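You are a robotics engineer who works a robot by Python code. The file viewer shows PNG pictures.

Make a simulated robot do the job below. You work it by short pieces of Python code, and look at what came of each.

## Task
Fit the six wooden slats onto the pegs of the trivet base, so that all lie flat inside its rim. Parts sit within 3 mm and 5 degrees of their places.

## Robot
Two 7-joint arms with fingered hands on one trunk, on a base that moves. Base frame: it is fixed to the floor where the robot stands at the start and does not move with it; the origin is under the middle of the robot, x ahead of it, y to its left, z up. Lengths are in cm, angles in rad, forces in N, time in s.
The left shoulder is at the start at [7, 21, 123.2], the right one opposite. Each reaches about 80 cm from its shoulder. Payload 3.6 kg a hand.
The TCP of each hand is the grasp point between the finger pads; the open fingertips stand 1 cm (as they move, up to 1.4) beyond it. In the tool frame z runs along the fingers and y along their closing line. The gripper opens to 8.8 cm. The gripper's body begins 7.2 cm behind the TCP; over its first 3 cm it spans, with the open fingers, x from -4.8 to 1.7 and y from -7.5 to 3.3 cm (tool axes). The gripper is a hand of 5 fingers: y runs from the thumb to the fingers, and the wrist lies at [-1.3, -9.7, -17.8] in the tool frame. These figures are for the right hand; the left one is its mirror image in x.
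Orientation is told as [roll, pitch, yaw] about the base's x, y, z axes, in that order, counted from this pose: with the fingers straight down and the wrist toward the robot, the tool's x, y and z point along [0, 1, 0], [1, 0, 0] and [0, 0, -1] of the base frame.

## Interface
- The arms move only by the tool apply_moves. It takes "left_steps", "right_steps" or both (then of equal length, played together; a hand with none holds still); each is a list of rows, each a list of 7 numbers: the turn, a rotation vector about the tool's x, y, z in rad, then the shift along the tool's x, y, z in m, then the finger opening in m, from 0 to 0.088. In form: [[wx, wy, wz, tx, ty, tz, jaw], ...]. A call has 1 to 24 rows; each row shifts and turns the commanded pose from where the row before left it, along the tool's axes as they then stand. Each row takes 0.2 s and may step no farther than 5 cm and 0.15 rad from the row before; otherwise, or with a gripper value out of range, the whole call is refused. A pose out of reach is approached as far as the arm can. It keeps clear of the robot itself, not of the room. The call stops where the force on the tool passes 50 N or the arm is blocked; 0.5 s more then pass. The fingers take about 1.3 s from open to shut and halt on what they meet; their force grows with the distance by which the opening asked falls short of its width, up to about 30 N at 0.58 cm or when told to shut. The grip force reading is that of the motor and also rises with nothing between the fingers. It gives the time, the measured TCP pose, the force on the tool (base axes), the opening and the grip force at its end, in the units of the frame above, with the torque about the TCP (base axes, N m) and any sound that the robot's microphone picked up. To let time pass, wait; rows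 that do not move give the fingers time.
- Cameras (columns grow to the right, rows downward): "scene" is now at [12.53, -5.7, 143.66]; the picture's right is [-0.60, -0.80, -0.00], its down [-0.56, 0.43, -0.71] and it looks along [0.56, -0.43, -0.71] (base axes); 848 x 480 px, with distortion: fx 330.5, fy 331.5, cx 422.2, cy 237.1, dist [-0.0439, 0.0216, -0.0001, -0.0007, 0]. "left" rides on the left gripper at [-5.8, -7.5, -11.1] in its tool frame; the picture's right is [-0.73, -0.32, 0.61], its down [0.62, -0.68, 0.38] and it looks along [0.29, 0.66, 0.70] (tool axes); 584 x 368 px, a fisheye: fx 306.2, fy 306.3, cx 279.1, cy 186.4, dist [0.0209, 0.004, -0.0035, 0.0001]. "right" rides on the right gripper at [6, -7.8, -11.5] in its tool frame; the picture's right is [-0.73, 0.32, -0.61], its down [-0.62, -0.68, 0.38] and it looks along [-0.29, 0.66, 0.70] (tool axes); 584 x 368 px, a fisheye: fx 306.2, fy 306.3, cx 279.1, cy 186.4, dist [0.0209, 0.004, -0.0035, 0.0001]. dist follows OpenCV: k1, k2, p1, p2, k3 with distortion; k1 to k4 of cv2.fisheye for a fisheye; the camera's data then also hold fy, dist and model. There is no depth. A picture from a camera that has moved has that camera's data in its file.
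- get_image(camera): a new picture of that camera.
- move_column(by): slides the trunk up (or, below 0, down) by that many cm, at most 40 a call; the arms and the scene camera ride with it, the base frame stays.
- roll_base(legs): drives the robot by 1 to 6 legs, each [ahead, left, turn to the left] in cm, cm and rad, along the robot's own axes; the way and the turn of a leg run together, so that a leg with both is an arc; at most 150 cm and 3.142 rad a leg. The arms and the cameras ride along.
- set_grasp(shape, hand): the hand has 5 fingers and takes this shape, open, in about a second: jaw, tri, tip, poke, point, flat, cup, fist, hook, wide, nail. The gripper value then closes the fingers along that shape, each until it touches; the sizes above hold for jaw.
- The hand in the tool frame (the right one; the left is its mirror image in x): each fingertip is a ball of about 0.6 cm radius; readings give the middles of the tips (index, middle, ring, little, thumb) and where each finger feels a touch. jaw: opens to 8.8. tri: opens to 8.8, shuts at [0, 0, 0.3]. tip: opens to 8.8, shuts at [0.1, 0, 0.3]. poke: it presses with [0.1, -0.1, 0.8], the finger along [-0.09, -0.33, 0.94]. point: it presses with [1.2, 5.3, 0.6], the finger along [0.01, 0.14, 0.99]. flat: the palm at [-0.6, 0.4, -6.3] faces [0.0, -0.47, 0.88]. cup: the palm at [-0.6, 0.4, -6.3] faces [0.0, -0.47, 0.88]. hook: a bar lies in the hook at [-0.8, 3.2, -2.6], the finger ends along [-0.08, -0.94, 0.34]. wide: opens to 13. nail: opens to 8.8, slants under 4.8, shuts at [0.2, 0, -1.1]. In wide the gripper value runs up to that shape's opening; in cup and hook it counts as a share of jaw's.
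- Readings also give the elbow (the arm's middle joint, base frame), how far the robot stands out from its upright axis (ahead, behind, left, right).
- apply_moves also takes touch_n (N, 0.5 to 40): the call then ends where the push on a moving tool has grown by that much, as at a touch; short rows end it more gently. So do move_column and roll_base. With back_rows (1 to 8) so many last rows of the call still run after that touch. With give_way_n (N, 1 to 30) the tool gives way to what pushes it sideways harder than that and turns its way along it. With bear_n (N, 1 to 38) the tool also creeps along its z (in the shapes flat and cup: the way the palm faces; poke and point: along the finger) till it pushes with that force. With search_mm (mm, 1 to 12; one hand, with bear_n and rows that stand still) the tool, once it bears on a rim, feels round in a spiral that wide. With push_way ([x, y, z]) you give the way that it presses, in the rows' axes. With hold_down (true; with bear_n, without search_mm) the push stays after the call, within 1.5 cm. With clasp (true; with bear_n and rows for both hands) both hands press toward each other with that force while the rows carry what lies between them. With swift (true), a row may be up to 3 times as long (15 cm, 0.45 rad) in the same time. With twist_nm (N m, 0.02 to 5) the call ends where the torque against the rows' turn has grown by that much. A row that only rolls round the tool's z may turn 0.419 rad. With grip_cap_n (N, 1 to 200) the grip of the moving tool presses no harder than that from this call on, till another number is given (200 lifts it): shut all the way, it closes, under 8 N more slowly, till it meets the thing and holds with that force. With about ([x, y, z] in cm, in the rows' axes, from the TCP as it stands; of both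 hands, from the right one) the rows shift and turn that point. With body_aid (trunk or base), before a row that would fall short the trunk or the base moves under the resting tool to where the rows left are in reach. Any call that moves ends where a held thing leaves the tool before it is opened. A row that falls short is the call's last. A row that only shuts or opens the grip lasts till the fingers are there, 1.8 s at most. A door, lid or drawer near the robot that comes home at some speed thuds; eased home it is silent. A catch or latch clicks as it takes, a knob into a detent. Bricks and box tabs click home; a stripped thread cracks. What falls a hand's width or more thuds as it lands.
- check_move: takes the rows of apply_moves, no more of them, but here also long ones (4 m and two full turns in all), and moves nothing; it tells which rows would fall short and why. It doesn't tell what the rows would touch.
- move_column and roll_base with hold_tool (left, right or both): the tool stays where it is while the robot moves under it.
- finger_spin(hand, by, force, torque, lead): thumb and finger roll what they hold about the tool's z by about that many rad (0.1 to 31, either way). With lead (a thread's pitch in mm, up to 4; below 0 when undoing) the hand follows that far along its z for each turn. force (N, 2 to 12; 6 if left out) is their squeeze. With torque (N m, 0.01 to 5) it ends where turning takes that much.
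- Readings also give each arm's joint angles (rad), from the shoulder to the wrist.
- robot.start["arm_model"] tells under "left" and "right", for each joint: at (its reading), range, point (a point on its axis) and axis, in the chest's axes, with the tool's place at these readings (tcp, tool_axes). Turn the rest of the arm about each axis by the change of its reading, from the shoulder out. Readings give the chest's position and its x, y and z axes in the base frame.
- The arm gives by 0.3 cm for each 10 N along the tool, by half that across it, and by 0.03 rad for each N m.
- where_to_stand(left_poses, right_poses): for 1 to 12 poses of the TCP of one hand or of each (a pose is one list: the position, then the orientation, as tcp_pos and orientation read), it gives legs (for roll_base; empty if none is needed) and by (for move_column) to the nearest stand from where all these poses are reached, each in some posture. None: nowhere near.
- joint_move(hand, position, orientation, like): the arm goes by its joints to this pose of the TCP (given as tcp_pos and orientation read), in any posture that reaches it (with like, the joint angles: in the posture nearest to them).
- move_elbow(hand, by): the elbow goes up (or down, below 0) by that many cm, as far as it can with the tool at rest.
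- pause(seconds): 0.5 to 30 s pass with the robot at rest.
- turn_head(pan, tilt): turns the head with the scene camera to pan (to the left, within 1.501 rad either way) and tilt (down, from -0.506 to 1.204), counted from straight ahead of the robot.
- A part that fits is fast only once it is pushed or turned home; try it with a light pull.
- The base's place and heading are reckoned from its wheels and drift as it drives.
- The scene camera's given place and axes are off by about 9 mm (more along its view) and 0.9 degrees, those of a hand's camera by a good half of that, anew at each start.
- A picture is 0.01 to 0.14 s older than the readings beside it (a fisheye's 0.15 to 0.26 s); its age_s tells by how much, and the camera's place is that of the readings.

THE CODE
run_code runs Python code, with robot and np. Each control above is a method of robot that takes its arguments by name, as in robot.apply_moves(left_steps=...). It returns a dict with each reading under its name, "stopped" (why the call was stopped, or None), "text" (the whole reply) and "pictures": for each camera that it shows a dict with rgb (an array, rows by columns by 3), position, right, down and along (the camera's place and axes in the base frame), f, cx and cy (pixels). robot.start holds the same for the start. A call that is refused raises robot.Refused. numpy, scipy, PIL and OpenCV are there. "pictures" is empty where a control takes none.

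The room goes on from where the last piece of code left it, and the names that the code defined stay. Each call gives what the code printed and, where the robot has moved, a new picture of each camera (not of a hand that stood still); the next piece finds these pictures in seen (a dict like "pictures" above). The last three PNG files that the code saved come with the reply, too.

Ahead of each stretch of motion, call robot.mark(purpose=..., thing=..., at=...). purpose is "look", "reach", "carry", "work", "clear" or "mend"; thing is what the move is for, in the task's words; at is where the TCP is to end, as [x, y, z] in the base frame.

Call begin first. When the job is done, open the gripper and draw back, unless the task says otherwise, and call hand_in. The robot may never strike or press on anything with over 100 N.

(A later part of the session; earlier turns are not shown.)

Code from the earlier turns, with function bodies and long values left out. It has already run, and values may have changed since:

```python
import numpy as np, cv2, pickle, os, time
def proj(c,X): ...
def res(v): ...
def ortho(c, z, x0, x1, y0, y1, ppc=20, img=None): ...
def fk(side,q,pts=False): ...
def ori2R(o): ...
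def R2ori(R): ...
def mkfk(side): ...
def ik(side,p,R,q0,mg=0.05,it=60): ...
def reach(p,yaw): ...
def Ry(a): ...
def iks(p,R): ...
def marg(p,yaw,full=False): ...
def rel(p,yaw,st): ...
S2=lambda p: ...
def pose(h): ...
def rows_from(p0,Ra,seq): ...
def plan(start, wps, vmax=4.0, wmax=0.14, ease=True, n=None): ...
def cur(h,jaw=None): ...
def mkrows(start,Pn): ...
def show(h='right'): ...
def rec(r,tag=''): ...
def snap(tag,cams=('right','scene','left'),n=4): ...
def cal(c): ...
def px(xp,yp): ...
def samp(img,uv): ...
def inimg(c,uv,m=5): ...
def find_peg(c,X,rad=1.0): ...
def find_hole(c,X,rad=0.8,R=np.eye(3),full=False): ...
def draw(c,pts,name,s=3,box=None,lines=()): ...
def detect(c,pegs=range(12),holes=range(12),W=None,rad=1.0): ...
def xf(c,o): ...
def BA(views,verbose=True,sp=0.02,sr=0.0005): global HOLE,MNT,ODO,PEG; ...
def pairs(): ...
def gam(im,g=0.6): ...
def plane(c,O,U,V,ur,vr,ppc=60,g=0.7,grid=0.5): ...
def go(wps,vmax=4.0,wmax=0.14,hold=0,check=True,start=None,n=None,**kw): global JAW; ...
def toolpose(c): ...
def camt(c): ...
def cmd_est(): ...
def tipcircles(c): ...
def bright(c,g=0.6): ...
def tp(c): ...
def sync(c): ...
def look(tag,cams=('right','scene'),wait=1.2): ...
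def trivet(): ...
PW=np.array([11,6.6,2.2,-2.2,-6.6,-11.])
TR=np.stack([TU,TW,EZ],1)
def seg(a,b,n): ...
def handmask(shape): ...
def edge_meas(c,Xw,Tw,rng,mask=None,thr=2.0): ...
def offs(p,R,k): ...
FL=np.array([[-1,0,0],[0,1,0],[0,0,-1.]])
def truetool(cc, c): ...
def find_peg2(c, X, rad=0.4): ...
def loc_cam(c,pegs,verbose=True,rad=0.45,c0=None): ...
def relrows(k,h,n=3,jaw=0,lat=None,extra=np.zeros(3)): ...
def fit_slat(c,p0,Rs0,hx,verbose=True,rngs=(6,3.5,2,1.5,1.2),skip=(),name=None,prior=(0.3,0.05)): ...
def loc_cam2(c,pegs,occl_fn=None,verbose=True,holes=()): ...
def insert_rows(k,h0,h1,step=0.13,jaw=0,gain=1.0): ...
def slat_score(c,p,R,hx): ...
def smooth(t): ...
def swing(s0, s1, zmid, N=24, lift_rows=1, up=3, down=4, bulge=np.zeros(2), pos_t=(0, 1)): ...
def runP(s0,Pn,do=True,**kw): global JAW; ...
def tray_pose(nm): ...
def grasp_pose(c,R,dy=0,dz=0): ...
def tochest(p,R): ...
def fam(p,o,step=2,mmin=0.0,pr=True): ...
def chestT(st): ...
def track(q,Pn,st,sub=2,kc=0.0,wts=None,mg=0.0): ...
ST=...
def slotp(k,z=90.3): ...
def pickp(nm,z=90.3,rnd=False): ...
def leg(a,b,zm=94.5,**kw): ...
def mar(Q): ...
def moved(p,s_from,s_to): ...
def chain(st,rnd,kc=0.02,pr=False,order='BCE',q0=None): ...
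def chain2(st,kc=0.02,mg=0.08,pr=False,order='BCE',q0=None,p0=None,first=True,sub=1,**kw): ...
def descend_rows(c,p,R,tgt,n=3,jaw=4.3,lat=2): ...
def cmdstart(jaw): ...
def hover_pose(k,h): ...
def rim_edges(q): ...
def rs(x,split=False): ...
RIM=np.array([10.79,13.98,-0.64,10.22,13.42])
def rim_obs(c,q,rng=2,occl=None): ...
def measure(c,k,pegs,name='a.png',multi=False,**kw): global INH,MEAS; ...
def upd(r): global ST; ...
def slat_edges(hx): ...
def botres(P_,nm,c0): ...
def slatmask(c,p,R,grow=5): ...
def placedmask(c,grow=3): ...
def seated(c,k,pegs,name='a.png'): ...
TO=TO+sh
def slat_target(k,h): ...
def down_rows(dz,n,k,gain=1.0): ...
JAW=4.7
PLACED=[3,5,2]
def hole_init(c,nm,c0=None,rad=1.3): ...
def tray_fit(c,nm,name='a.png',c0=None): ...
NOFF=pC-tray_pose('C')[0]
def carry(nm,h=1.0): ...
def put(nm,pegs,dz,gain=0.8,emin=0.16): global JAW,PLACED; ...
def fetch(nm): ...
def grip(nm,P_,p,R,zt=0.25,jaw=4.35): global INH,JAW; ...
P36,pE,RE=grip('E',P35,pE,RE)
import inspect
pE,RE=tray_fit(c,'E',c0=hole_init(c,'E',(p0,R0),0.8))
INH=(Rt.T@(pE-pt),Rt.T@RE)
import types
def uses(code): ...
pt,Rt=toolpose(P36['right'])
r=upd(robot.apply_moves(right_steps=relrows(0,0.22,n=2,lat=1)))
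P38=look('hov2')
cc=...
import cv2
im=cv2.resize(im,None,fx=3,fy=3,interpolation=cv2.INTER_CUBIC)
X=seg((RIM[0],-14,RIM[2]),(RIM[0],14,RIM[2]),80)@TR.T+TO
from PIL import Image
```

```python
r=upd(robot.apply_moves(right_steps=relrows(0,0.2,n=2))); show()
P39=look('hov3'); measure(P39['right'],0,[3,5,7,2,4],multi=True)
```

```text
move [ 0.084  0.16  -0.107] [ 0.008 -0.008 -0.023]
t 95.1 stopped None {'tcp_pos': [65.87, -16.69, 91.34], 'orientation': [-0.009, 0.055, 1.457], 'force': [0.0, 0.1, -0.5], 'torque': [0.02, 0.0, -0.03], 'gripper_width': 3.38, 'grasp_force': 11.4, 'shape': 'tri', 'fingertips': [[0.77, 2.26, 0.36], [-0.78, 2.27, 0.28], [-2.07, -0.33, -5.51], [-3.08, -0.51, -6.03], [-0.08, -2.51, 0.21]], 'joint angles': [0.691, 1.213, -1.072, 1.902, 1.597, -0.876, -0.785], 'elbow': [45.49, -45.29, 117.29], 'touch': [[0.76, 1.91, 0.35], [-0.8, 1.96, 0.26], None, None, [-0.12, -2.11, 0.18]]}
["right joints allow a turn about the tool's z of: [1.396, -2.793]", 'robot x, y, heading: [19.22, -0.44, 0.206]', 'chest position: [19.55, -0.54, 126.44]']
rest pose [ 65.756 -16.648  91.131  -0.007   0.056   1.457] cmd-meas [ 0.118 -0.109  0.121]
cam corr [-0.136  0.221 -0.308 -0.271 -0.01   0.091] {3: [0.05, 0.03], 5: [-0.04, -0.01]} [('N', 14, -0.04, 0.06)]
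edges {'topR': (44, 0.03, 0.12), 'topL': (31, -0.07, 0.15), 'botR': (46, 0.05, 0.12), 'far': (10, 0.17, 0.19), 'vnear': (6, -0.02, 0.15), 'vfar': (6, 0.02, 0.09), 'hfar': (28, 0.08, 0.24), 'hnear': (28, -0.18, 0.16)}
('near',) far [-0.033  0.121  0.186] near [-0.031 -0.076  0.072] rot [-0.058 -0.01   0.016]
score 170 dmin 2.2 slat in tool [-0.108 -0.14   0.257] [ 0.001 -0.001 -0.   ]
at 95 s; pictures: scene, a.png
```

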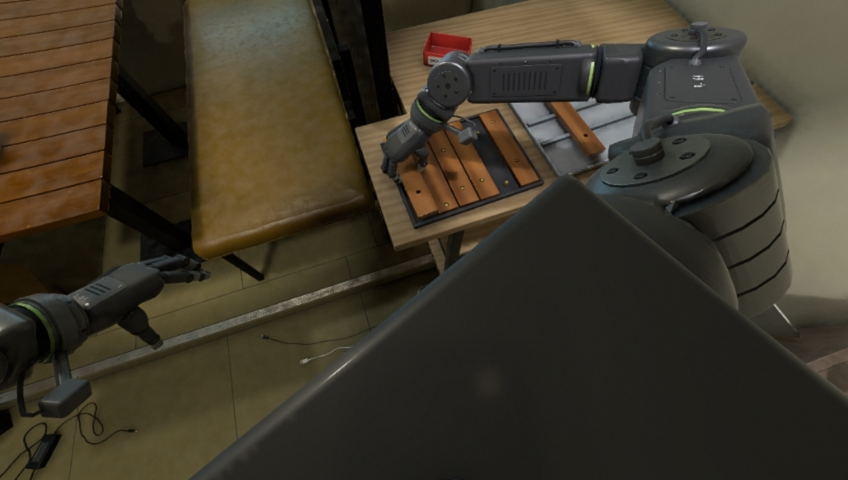

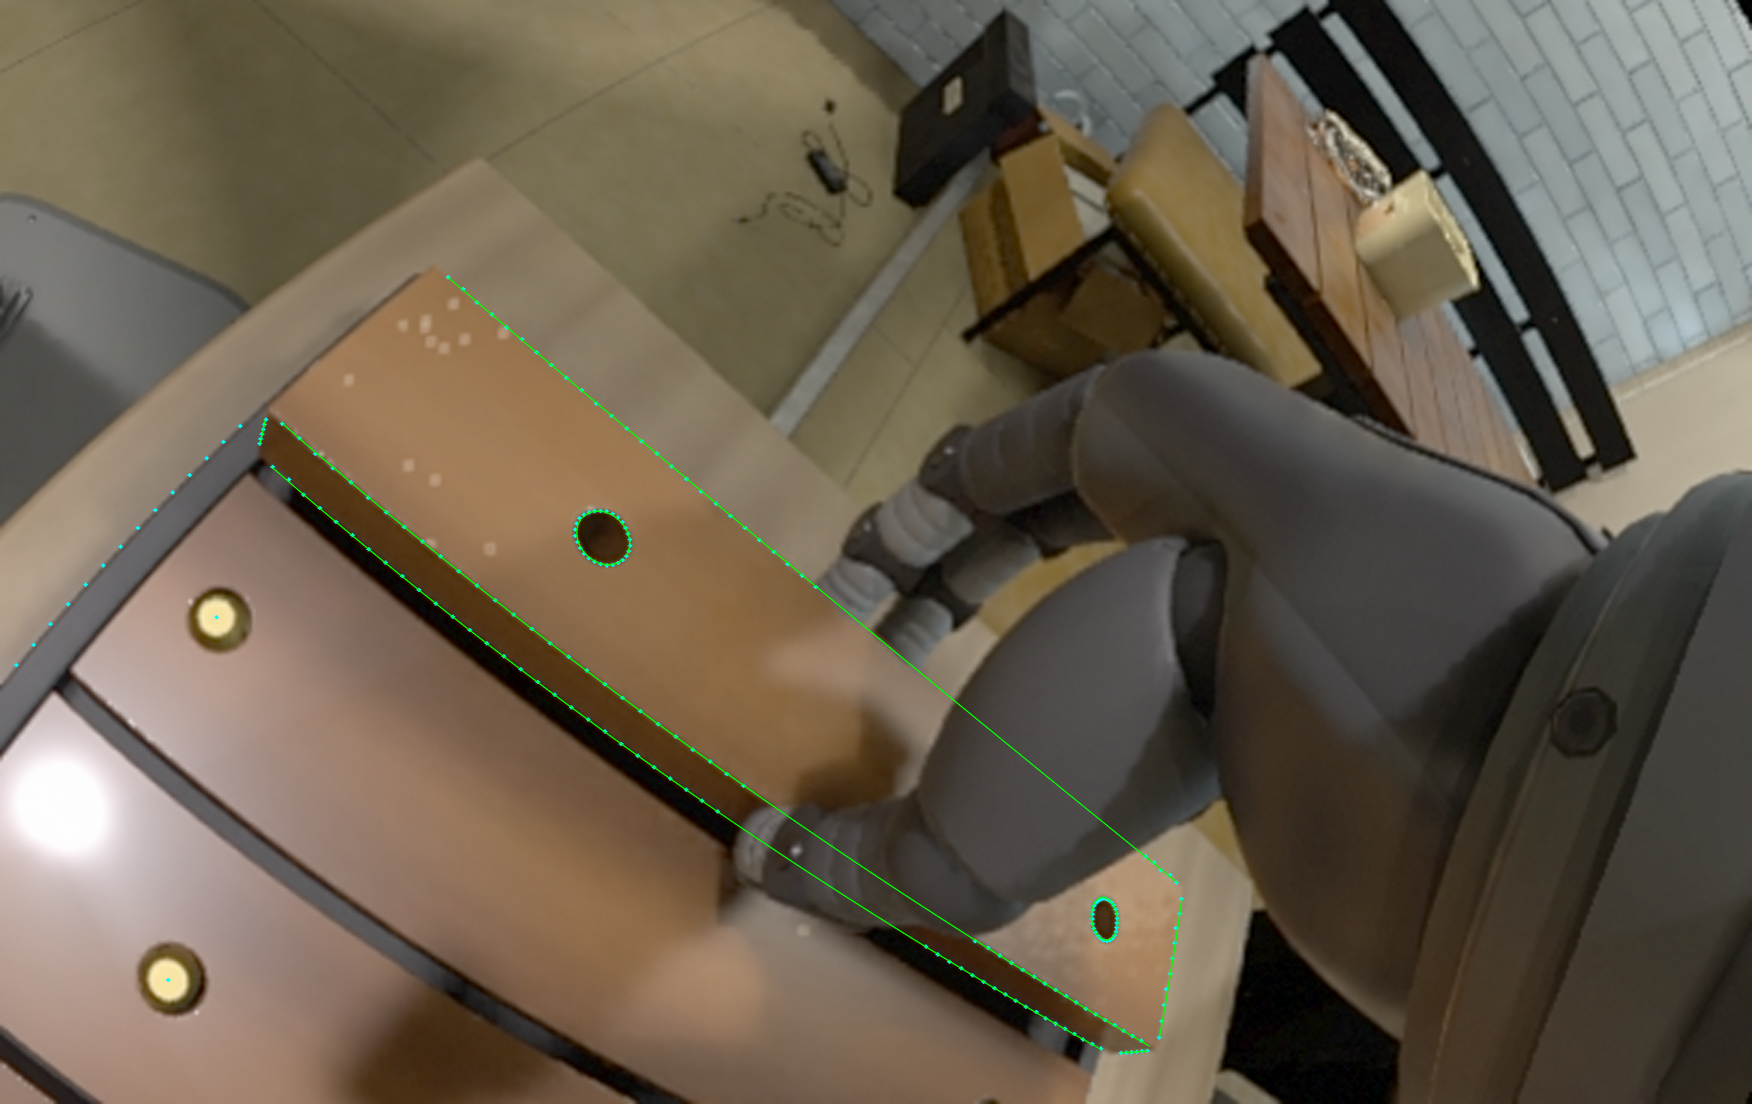

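```python
P40=put('E',[3,5,7,2,4],0.70,gain=0.5)
```

```text
corr [ 0.025 -0.007  0.001] [-0.004  0.005  0.008]
t 96.6 stopped None {'tcp_pos': [65.88, -16.67, 90.75], 'orientation': [0.001, 0.052, 1.449], 'force': [0.4, 1.3, 1.4], 'torque': [-0.05, 0.03, 0.01], 'gripper_width': 3.38, 'grasp_force': 12.1, 'shape': 'tri', 'fingertips': [[0.77, 2.26, 0.36], [-0.78, 2.27, 0.28], [-2.07, -0.33, -5.51], [-3.08, -0.51, -6.03], [-0.08, -2.51, 0.21]], 'joint angles': [0.682, 1.208, -1.073, 1.888, 1.602, -0.867, -0.789], 'elbow': [45.1, -45.18, 116.92], 'touch': [[0.7, 1.94, 0.28], [-0.88, 1.91, 0.34], None, None, [0.02, -2.21, 0.35]]}
["right joints allow a turn about the tool's z of: [1.571, -2.793]", 'robot x, y, heading: [19.22, -0.44, 0.206]', 'chest position: [19.52, -0.53, 126.45]']
rest pose [ 65.843 -16.742  90.67    0.001   0.052   1.447] cmd-meas [ 0.033  0.006 -0.072]
cam corr [-0.189  0.286 -0.185 -0.087 -0.013  0.013] {3: [-0.01, -0.02], 5: [-0.01, 0.01]} [('N', 14, 0.04, 0.07)]
edges {'topR': (44, -0.03, 0.12), 'topL': (30, -0.13, 0.23), 'botR': (35, 0.13, 0.53), 'far': (10, 0.17, 0.14), 'vnear': (6, -0.03, 0.1), 'vfar': (6, -0.11, 0.32), 'hfar': (28, 0.05, 0.24), 'hnear': (28, -0.19, 0.17)}
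('near',) far [ 0.004  0.034 -0.867] near [ 0.022 -0.051 -0.206] rot [-0.051  0.053  0.008]
edges {'topR': (44, -0.05, 0.13), 'topL': (30, -0.2, 0.2), 'botR': (35, 0.16, 0.54), 'near': (16, 0.17, 0.41), 'far': (10, 0.12, 0.13), 'vnear': (6, 0.31, 0.09), 'vfar': (6, -0.13, 0.32), 'hfar': (28, 0.05, 0.24), 'hnear': (28, -0.17, 0.17)}
() far [-0.005  0.028 -0.86 ] near [ 0.013 -0.064 -0.182] rot [-0.053  0.054  0.009]
score 148 dmin 3.9 slat in tool [-0.126 -0.149  0.238] [0.001 0.054 0.002]
t 98.2 stopped None {'tcp_pos': [65.84, -16.72, 90.7], 'orientation': [0.001, 0.052, 1.449], 'force': [-0.7, -0.2, 0.3], 'torque': [-0.01, 0.0, -0.03], 'gripper_width': 4.81, 'grasp_force': 0.1, 'shape': 'tri', 'fingertips': [[0.72, 2.91, 0.39], [-0.72, 3.02, 0.41], [-2.09, -0.53, -4.71], [-3.09, -0.65, -5.18], [0.06, -3.21, 0.25]], 'joint angles': [0.681, 1.21, -1.075, 1.89, 1.602, -0.866, -0.791], 'elbow': [45.1, -45.18, 116.92], 'mean force': [0.31, 0.43, 0.96], 'touch': [None, None, None, None, [0.32, -3.54, 0.97]]}
["right joints allow a turn about the tool's z of: [1.571, -2.793]", 'robot x, y, heading: [19.22, -0.44, 0.206]', 'chest position: [19.52, -0.54, 126.44]']
rest pose [ 65.743 -16.815  90.695  -0.      0.051   1.447] cmd-meas [ 0.111  0.026 -0.145]
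cam corr [-0.178  0.323 -0.097 -0.13  -0.002  0.027] {3: [-0.03, -0.02], 5: [0.0, 0.0]} [('N', 24, 0.02, 0.1), ('L', 21, -0.0, 0.09)]
edges {'topR': (46, 0.03, 0.29), 'topL': (39, -0.02, 0.09), 'near': (16, 0.02, 0.16), 'far': (10, -0.09, 0.4)}
slot 1 far [-0.002 -0.044 -1.286] near [-0.002 -0.036 -1.285] rot [-0.007  0.    -0.001]
at 98 s; pictures: scene, right, b.png, a.png
```

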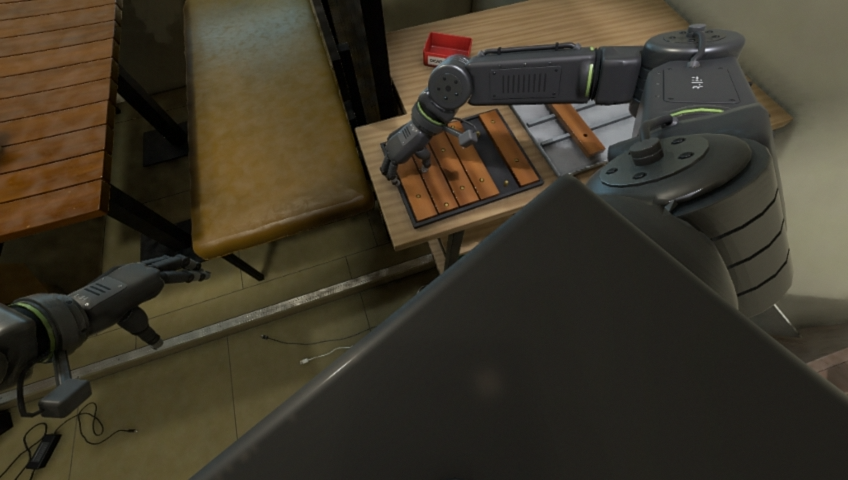

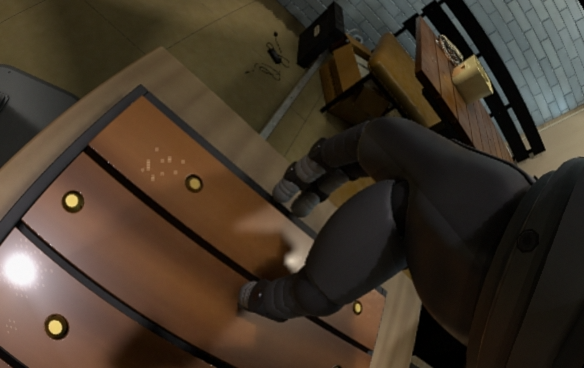

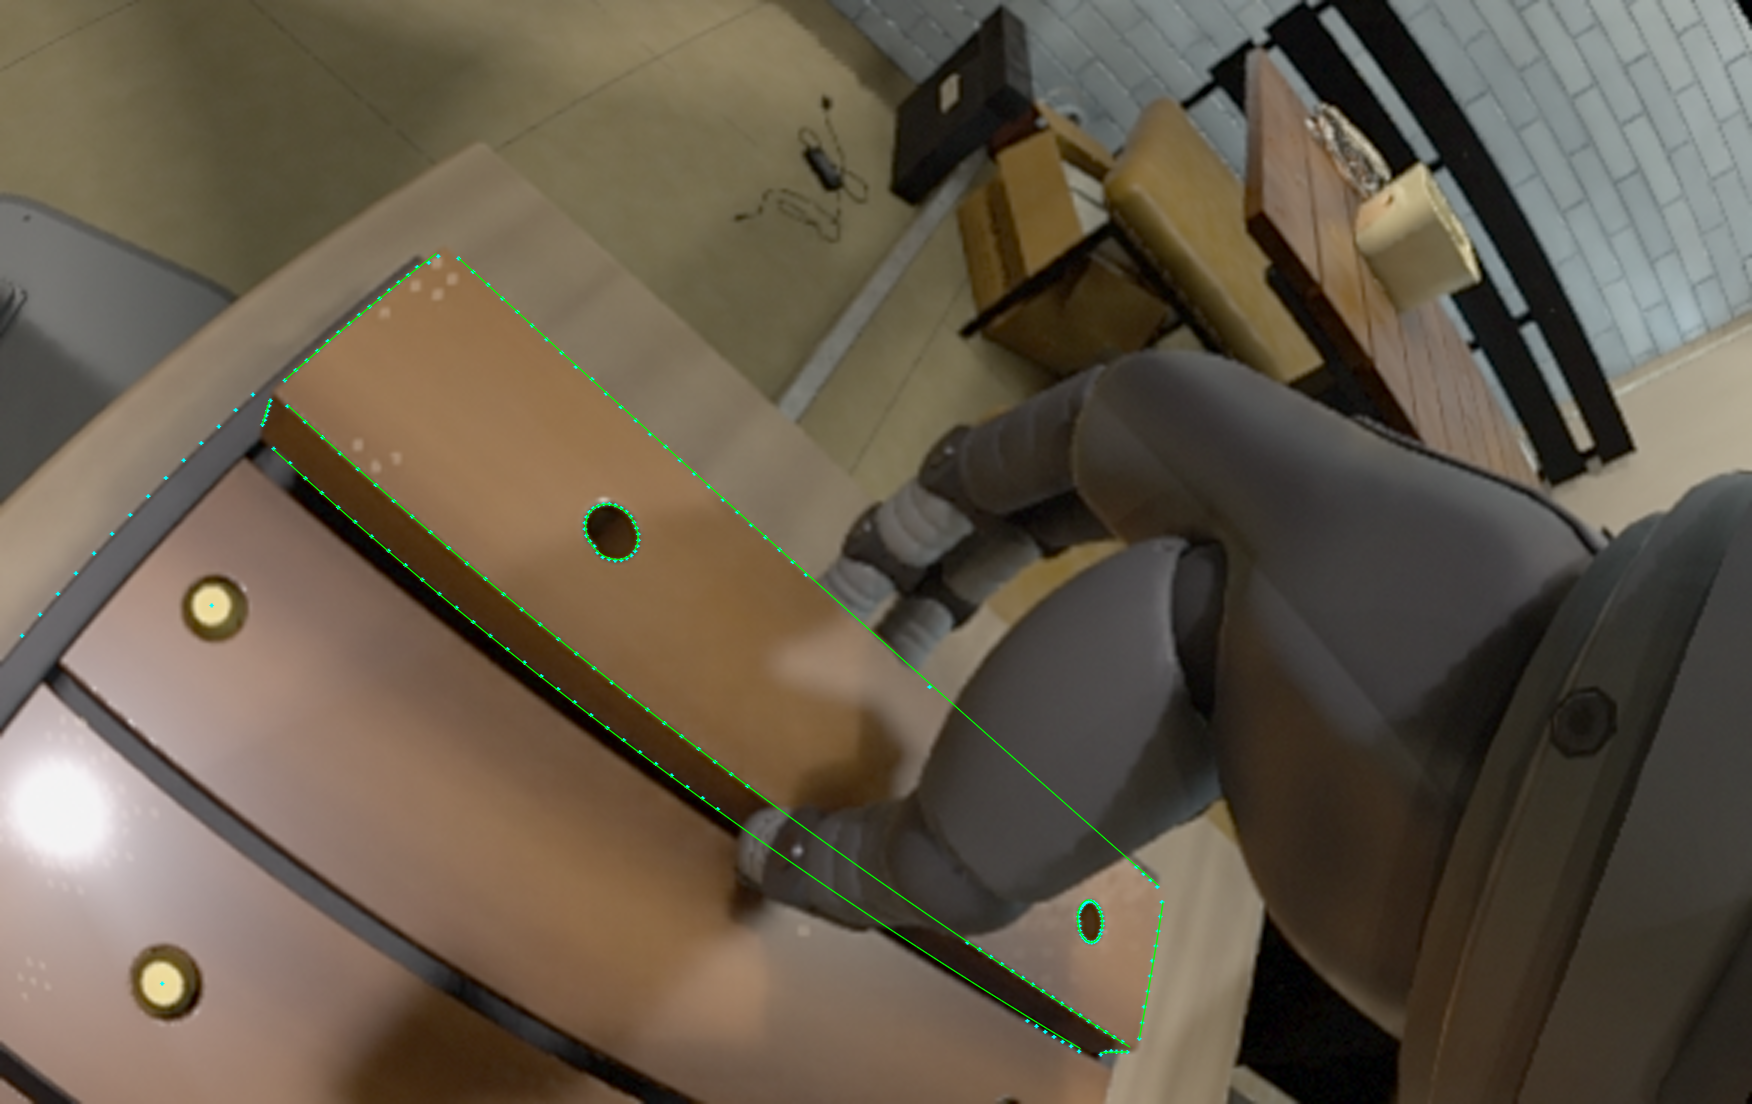

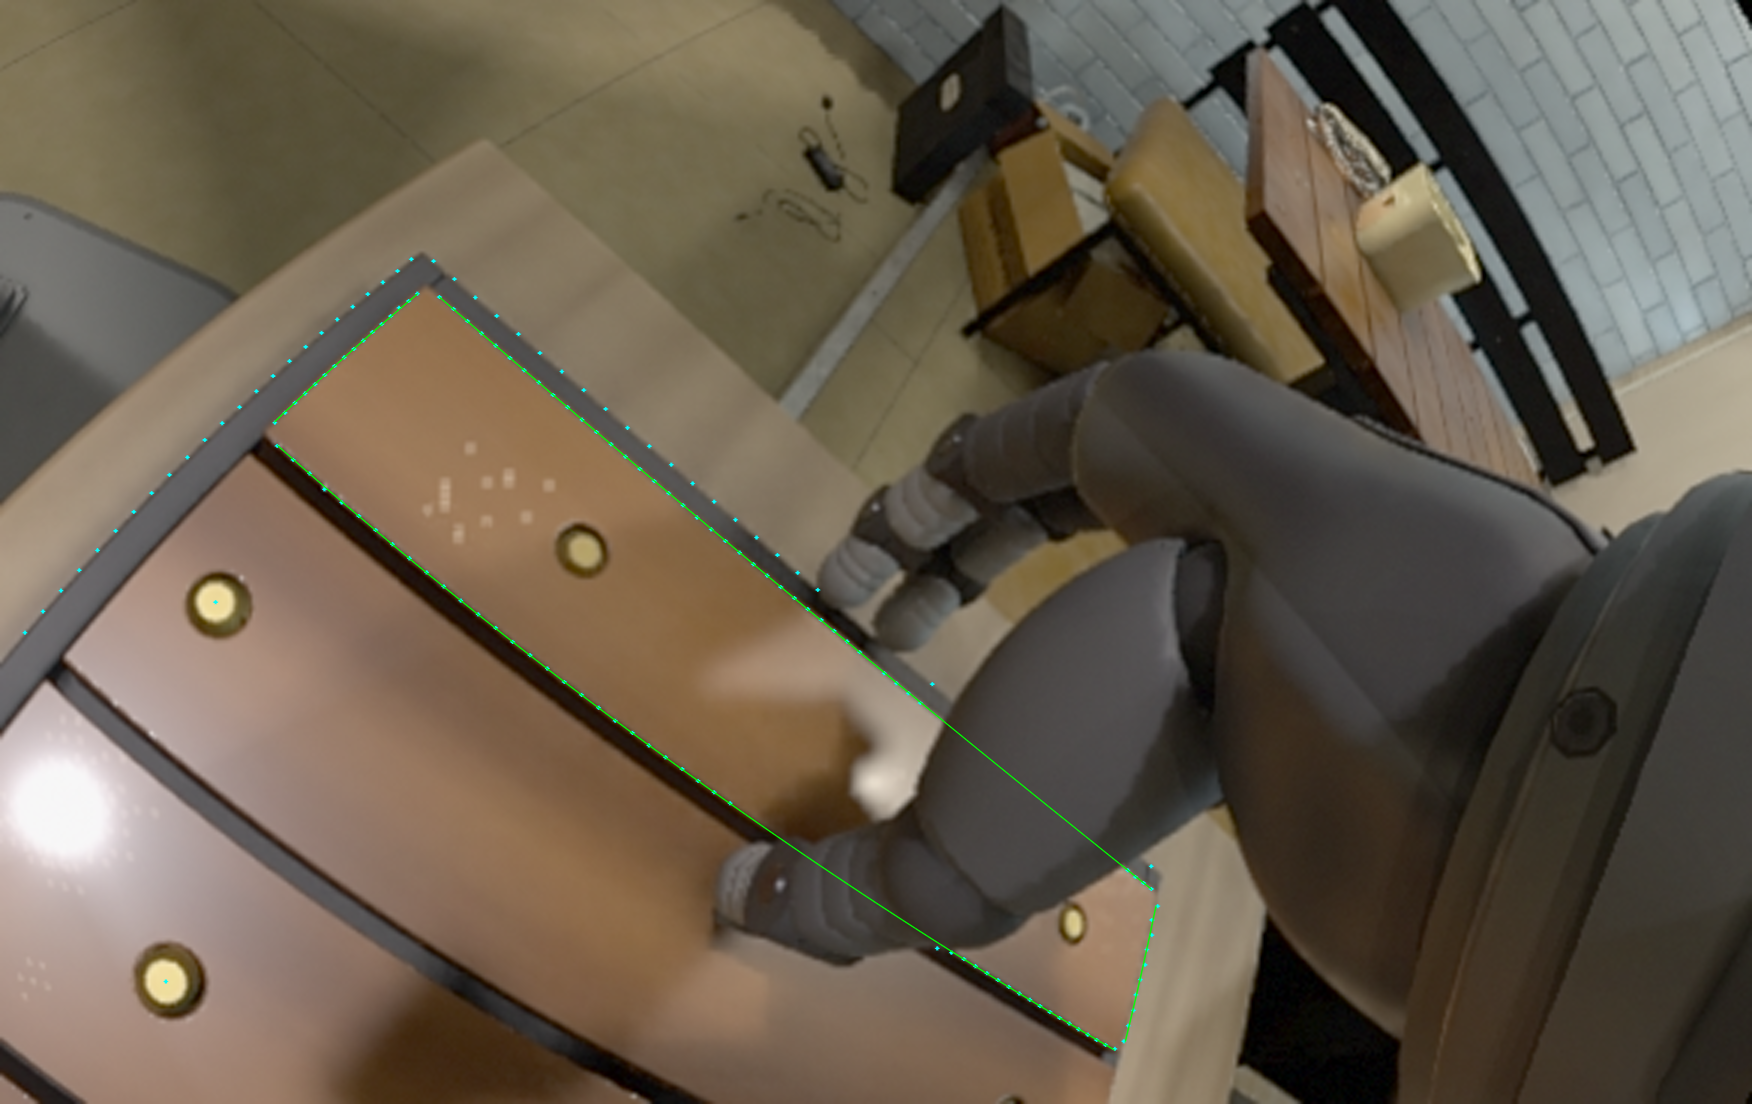

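```python
print(PLACED, tray_pose('B')[0], R2ori(tray_pose('B')[1]@FL), NOFF)
P41,pB,RB=fetch('B')
```

```text
[3, 5, 2, 1, 0] [ 61.967 -55.206  90.43 ] [ 0.     0.    -1.683] [0.491 0.778 0.   ]
24 rows [0.143 0.025] ok
target [ 62.438 -54.607  92.63    0.      0.     -1.683   4.35 ]
t 103.5 stopped None {'tcp_pos': [62.41, -54.61, 92.71], 'orientation': [0.004, -0.003, -1.684], 'force': [0.2, 0.5, -0.2], 'torque': [0.01, -0.02, -0.01], 'gripper_width': 4.3, 'grasp_force': 0.1, 'shape': 'tri', 'fingertips': [[0.69, 2.81, 0.42], [-0.7, 2.65, 0.45], [-2.09, -0.58, -4.65], [-3.09, -0.65, -5.18], [-0.08, -2.89, 0.32]], 'joint angles': [0.611, 1.649, -1.18, 1.738, 0.941, -1.349, 2.243], 'elbow': [37.88, -49.91, 126.38]}
["right joints allow a turn about the tool's z of: [0.0, -2.967]", 'robot x, y, heading: [19.22, -0.44, 0.206]', 'chest position: [19.6, -0.66, 125.87]']
rest pose [ 62.486 -54.601  92.556   0.005  -0.003  -1.682] cmd-meas [-0.04  -0.036  0.181]
holes [None, array([ 70.534, -55.563,  90.43 ])]
edges {'topR': (46, 0.01, 0.35), 'topL': (40, -0.04, 0.17), 'botR': (47, 0.22, 0.32), 'near': (16, -0.0, 0.09), 'far': (10, -0.1, 0.37), 'vnear': (4, -0.41, 0.09), 'vfar': (6, -0.05, 0.23), 'hnear': (28, -0.21, 0.11)}
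B on tray [ 62.427 -54.602  90.284] [-0.006 -0.006 -1.704] in tool [-0.071  0.001  2.272] [ 0.003 -0.011 -0.022]
at 103 s; pictures: scene, right, a.png
```

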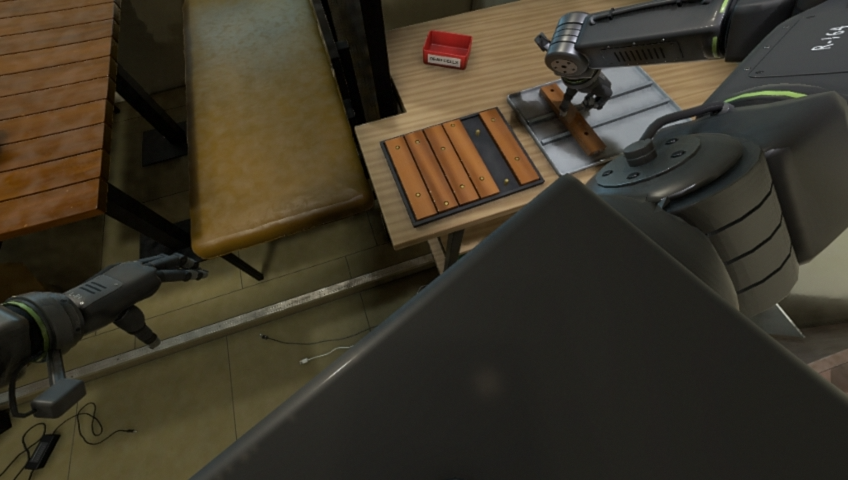

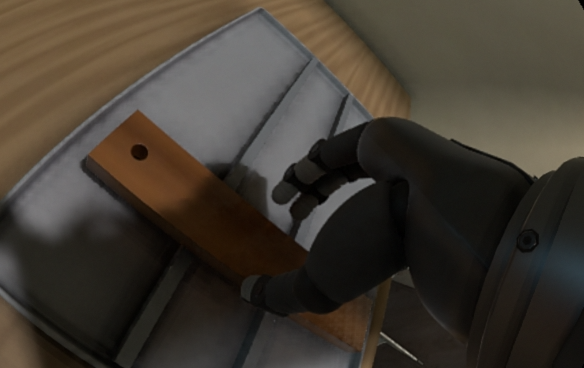

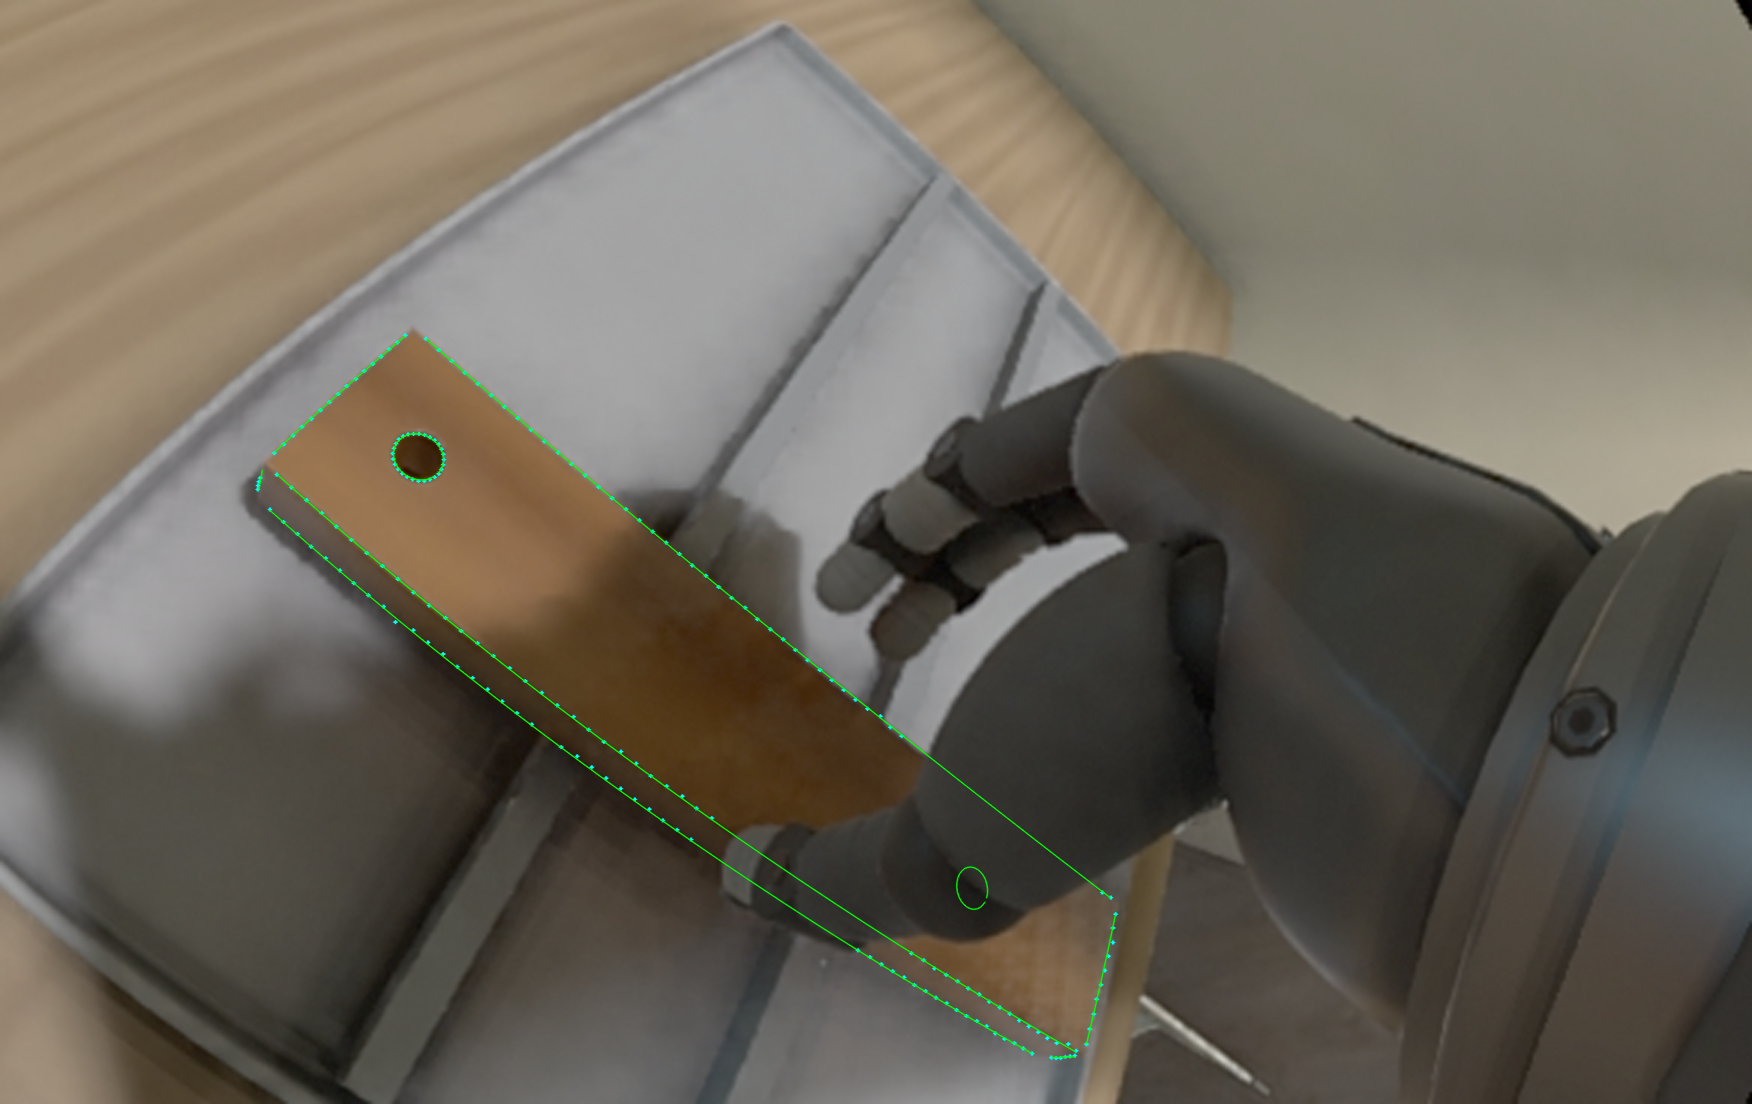

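```python
P42,pB,RB=grip('B',P41,pB,RB)
pB,RB=tray_fit(P42['right'],'B',c0=hole_init(P42['right'],'B',(pB,RB),0.6))
pt,Rt=toolpose(P42['right']); INH=(Rt.T@(pB-pt),Rt.T@RB); print(INH, JAW)
```

```text
move [-0.078 -0.14  -2.022] [ 0.003 -0.005  0.022]
t 104.7 stopped None {'tcp_pos': [62.32, -54.9, 90.73], 'orientation': [-0.003, 0.007, -1.703], 'force': [-1.2, 0.5, 0.8], 'torque': [0.02, 0.0, 0.0], 'gripper_width': 4.31, 'grasp_force': 0.1, 'shape': 'tri', 'fingertips': [[0.69, 2.81, 0.42], [-0.7, 2.65, 0.45], [-2.09, -0.58, -4.65], [-3.09, -0.65, -5.18], [-0.08, -2.89, 0.32]], 'joint angles': [0.592, 1.611, -1.196, 1.684, 0.939, -1.319, 2.255], 'elbow': [38.29, -49.45, 125.24]}
["right joints allow a turn about the tool's z of: [0.0, -2.967]", 'robot x, y, heading: [19.22, -0.44, 0.206]', 'chest position: [19.59, -0.66, 125.87]']
rest pose [ 62.269 -54.827  90.752  -0.002   0.005  -1.704] cmd-meas [ 0.089  0.061 -0.061]
holes [None, array([ 70.472, -55.509,  90.284])]
edges {'topR': (45, 0.01, 0.46), 'topL': (31, -0.03, 0.16), 'botR': (39, 0.2, 0.36), 'near': (16, 0.01, 0.08), 'far': (9, -0.0, 0.24), 'vnear': (4, -0.35, 0.25), 'vfar': (6, 0.03, 0.12), 'hnear': (28, -0.3, 0.13)}
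B on tray [ 62.326 -54.514  90.395] [-0.005 -0.002 -1.687] in tool [ 0.016 -0.316  0.359] [ 0.007 -0.003  0.017]
off [ 0.016 -0.176  0.109]
t 105.7 stopped None {'tcp_pos': [62.21, -55.08, 90.76], 'orientation': [-0.003, 0.007, -1.703], 'force': [0.3, 0.5, 0.0], 'torque': [0.01, 0.01, 0.03], 'gripper_width': 3.44, 'grasp_force': 11.7, 'shape': 'tri', 'fingertips': [[0.63, 2.22, 0.32], [-0.69, 2.2, 0.34], [-2.11, -0.62, -4.91], [-2.99, -0.72, -5.37], [-0.05, -2.5, 0.32]], 'joint angles': [0.59, 1.611, -1.196, 1.682, 0.937, -1.318, 2.255], 'elbow': [38.29, -49.45, 125.24], 'mean force': [0.15, -0.11, 0.27], 'touch': [[0.69, 1.8, 0.25], [-0.75, 1.94, 0.26], None, None, [-0.02, -2.08, 0.34]]}
["right joints allow a turn about the tool's z of: [0.0, -2.967]", 'robot x, y, heading: [19.22, -0.44, 0.206]', 'chest position: [19.59, -0.64, 125.87]']
rest pose [ 62.313 -54.995  90.644  -0.002   0.004  -1.702] cmd-meas [-0.007  0.222  0.034]
edges {'topR': (44, 0.07, 0.38), 'topL': (30, -0.04, 0.16), 'botR': (46, 0.11, 0.3), 'near': (16, 0.03, 0.08), 'far': (10, -0.1, 0.4), 'vnear': (6, -0.16, 0.32), 'vfar': (6, -0.03, 0.22), 'hnear': (28, -0.2, 0.16)}
B on tray [ 62.356 -54.73   90.422] [-0.006 -0.004 -1.688] in tool [ 0.008 -0.267  0.223] [ 0.008 -0.005  0.015]
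holes [None, array([ 70.484, -55.646,  90.422])]
edges {'topR': (44, 0.07, 0.38), 'topL': (30, -0.05, 0.16), 'botR': (46, 0.1, 0.3), 'near': (16, 0.03, 0.08), 'far': (10, -0.1, 0.4), 'vnear': (6, -0.16, 0.32), 'vfar': (6, -0.02, 0.22), 'hnear': (28, -0.2, 0.16)}
B on tray [ 62.356 -54.73   90.422] [-0.006 -0.004 -1.688] in tool [ 0.009 -0.267  0.224] [ 0.008 -0.005  0.015]
(array([ 0.009, -0.267,  0.224]), array([[-1.   ,  0.015,  0.005],
       [ 0.015,  1.   , -0.008],
       [-0.005, -0.008, -1.   ]])) 0
at 106 s; pictures: scene, right, b.png, a.png
```

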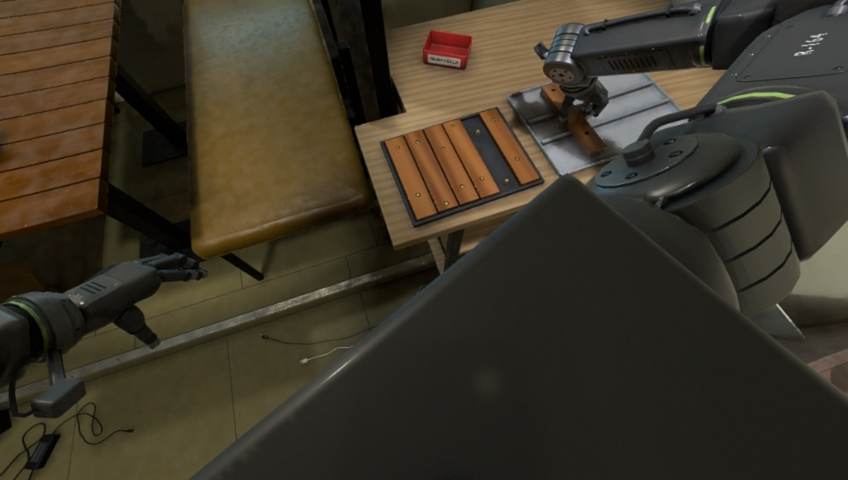

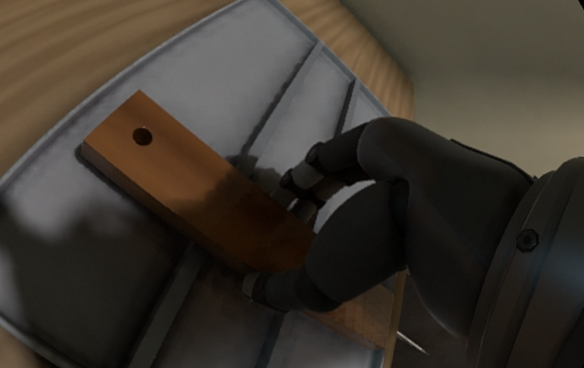

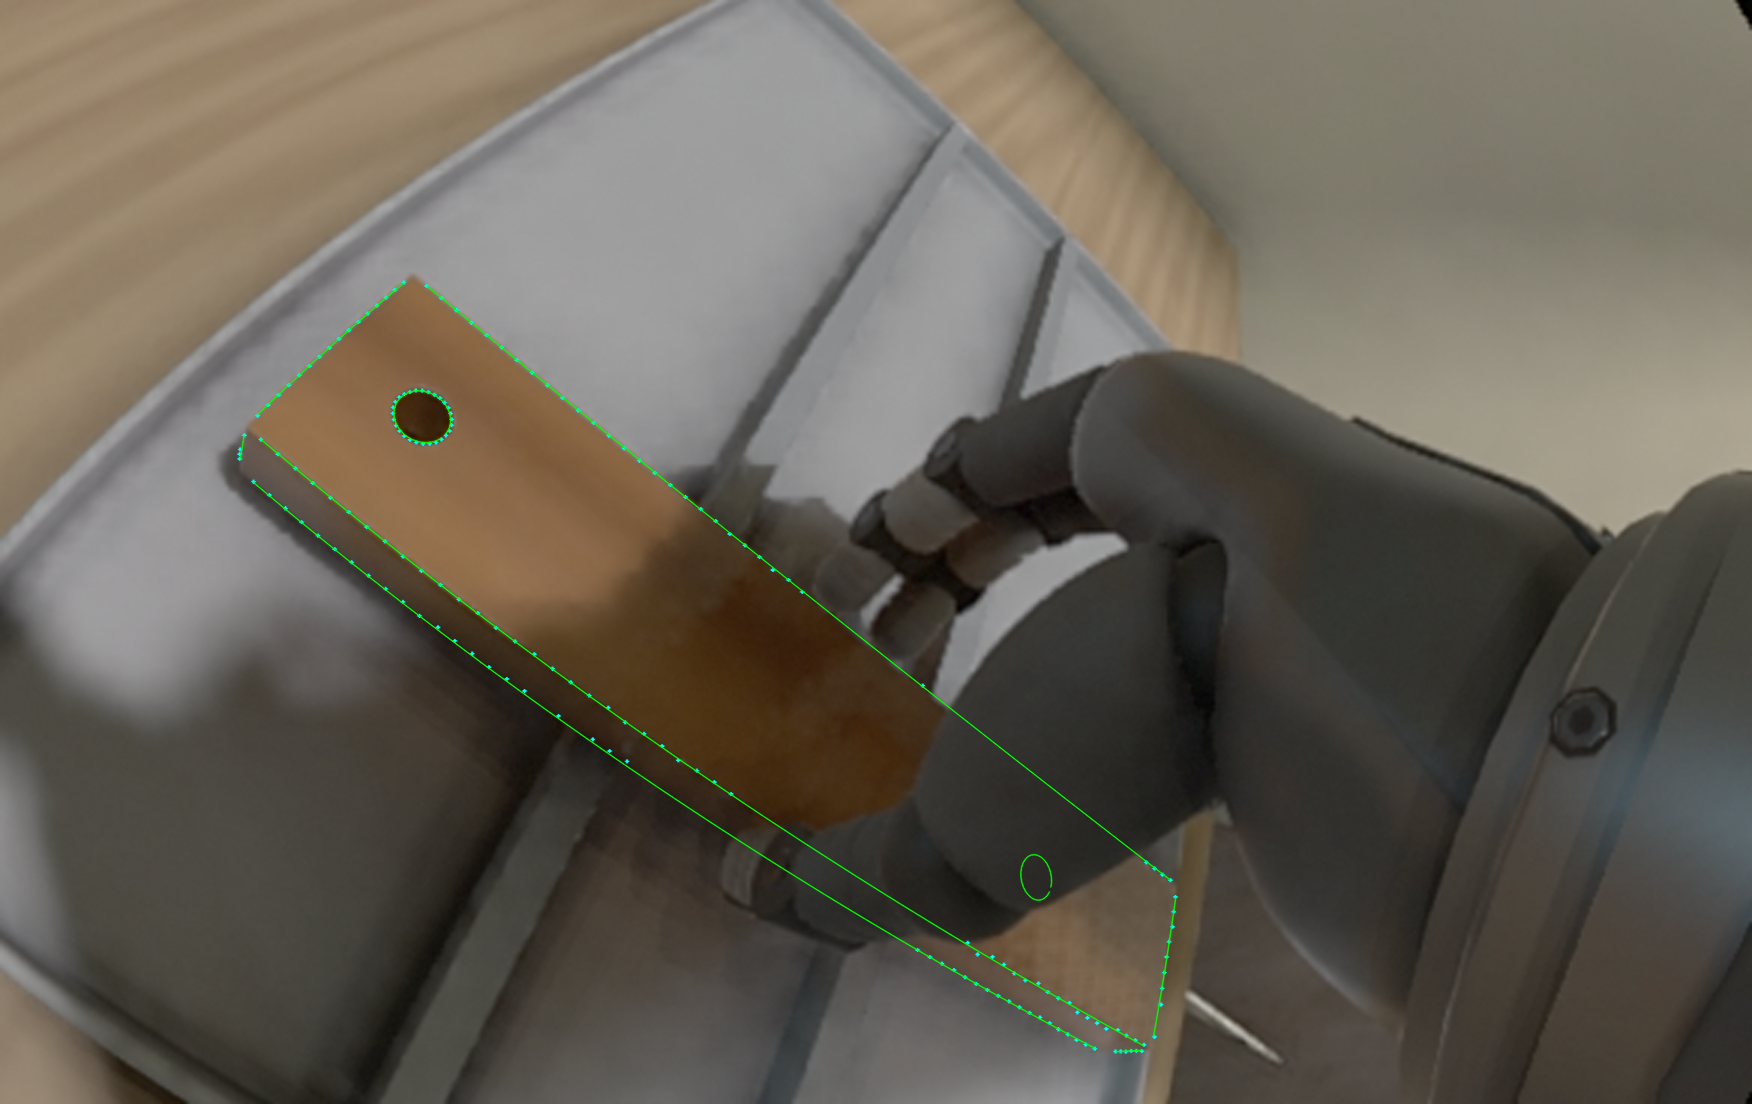

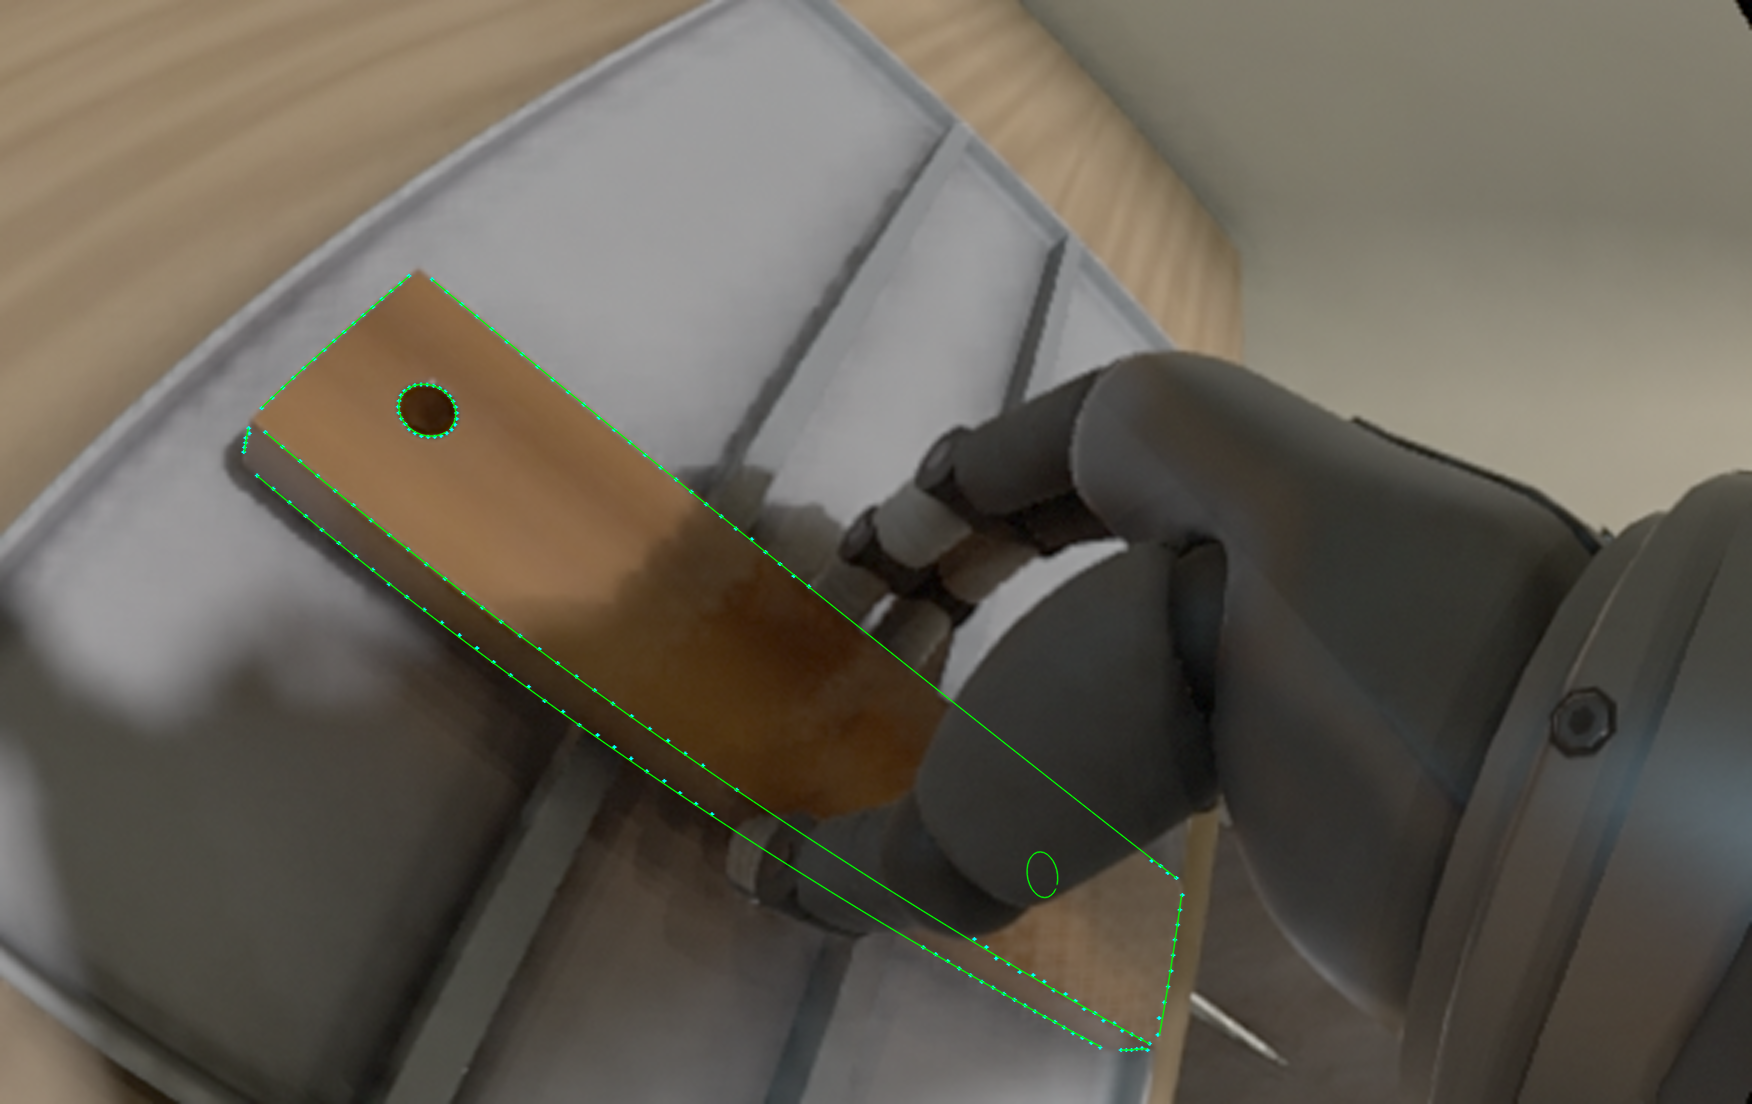

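```python
ROLL=-0.015; POFF=np.array([0.0,0.35,0.05])
r=carry('B')
if r:
    P43=look('hovB1'); measure(P43['right'],4,[1,3,5,7,11,10,0,2],multi=True)
```

```text
24 rows [0.142 0.017] ok
target [ 63.528 -34.154  92.084   0.004   0.023   1.423   0.   ]
t 110.9 stopped None {'tcp_pos': [63.5, -34.05, 91.84], 'orientation': [0.008, 0.026, 1.424], 'force': [0.8, 0.4, -1.4], 'torque': [0.0, -0.01, 0.01], 'gripper_width': 3.34, 'grasp_force': 12.4, 'shape': 'tri', 'fingertips': [[0.63, 2.22, 0.32], [-0.64, 2.29, 0.46], [-2.08, -0.41, -5.47], [-3.14, -0.37, -5.91], [0.0, -2.5, 0.33]], 'joint angles': [-0.749, 2.101, -0.29, 1.717, 0.14, 0.644, 0.869], 'elbow': [48.12, -43.6, 134.81], 'touch': [[0.66, 1.91, 0.3], [-0.79, 1.96, 0.39], None, None, [-0.12, -2.06, 0.26]]}
["right joints allow a turn about the tool's z of: [2.094, -4.363]", 'robot x, y, heading: [19.22, -0.44, 0.206]', 'chest position: [19.61, -0.49, 126.02]']
rest pose [ 63.518 -34.11   91.838   0.01    0.025   1.422] cmd-meas [0.084 0.013 0.225]
cam corr [-0.22   0.067 -0.389 -1.083  0.495  1.258] {1: [0.0, -0.14], 3: [-0.06, -0.11], 5: [-0.01, 0.05], 7: [-0.0, 0.01], 11: [-0.0, 0.0]} [('N', 52, 0.1, 0.45)]
edges {'topR': (43, 0.02, 0.12), 'topL': (24, -0.14, 0.41), 'botR': (44, 0.06, 0.17), 'far': (10, 0.08, 0.23), 'vnear': (6, 0.18, 0.32), 'vfar': (6, 0.22, 0.04), 'hnear': (28, -0.1, 0.17)}
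('near',) far [-0.048 -0.236  0.678] near [-0.036  0.017  1.193] rot [-0.027  0.038 -0.018]
score 132 dmin 2.1 slat in tool [-0.09  -0.195  0.241] [-0.     0.026  0.028]
at 111 s; pictures: scene, right, a.png
```

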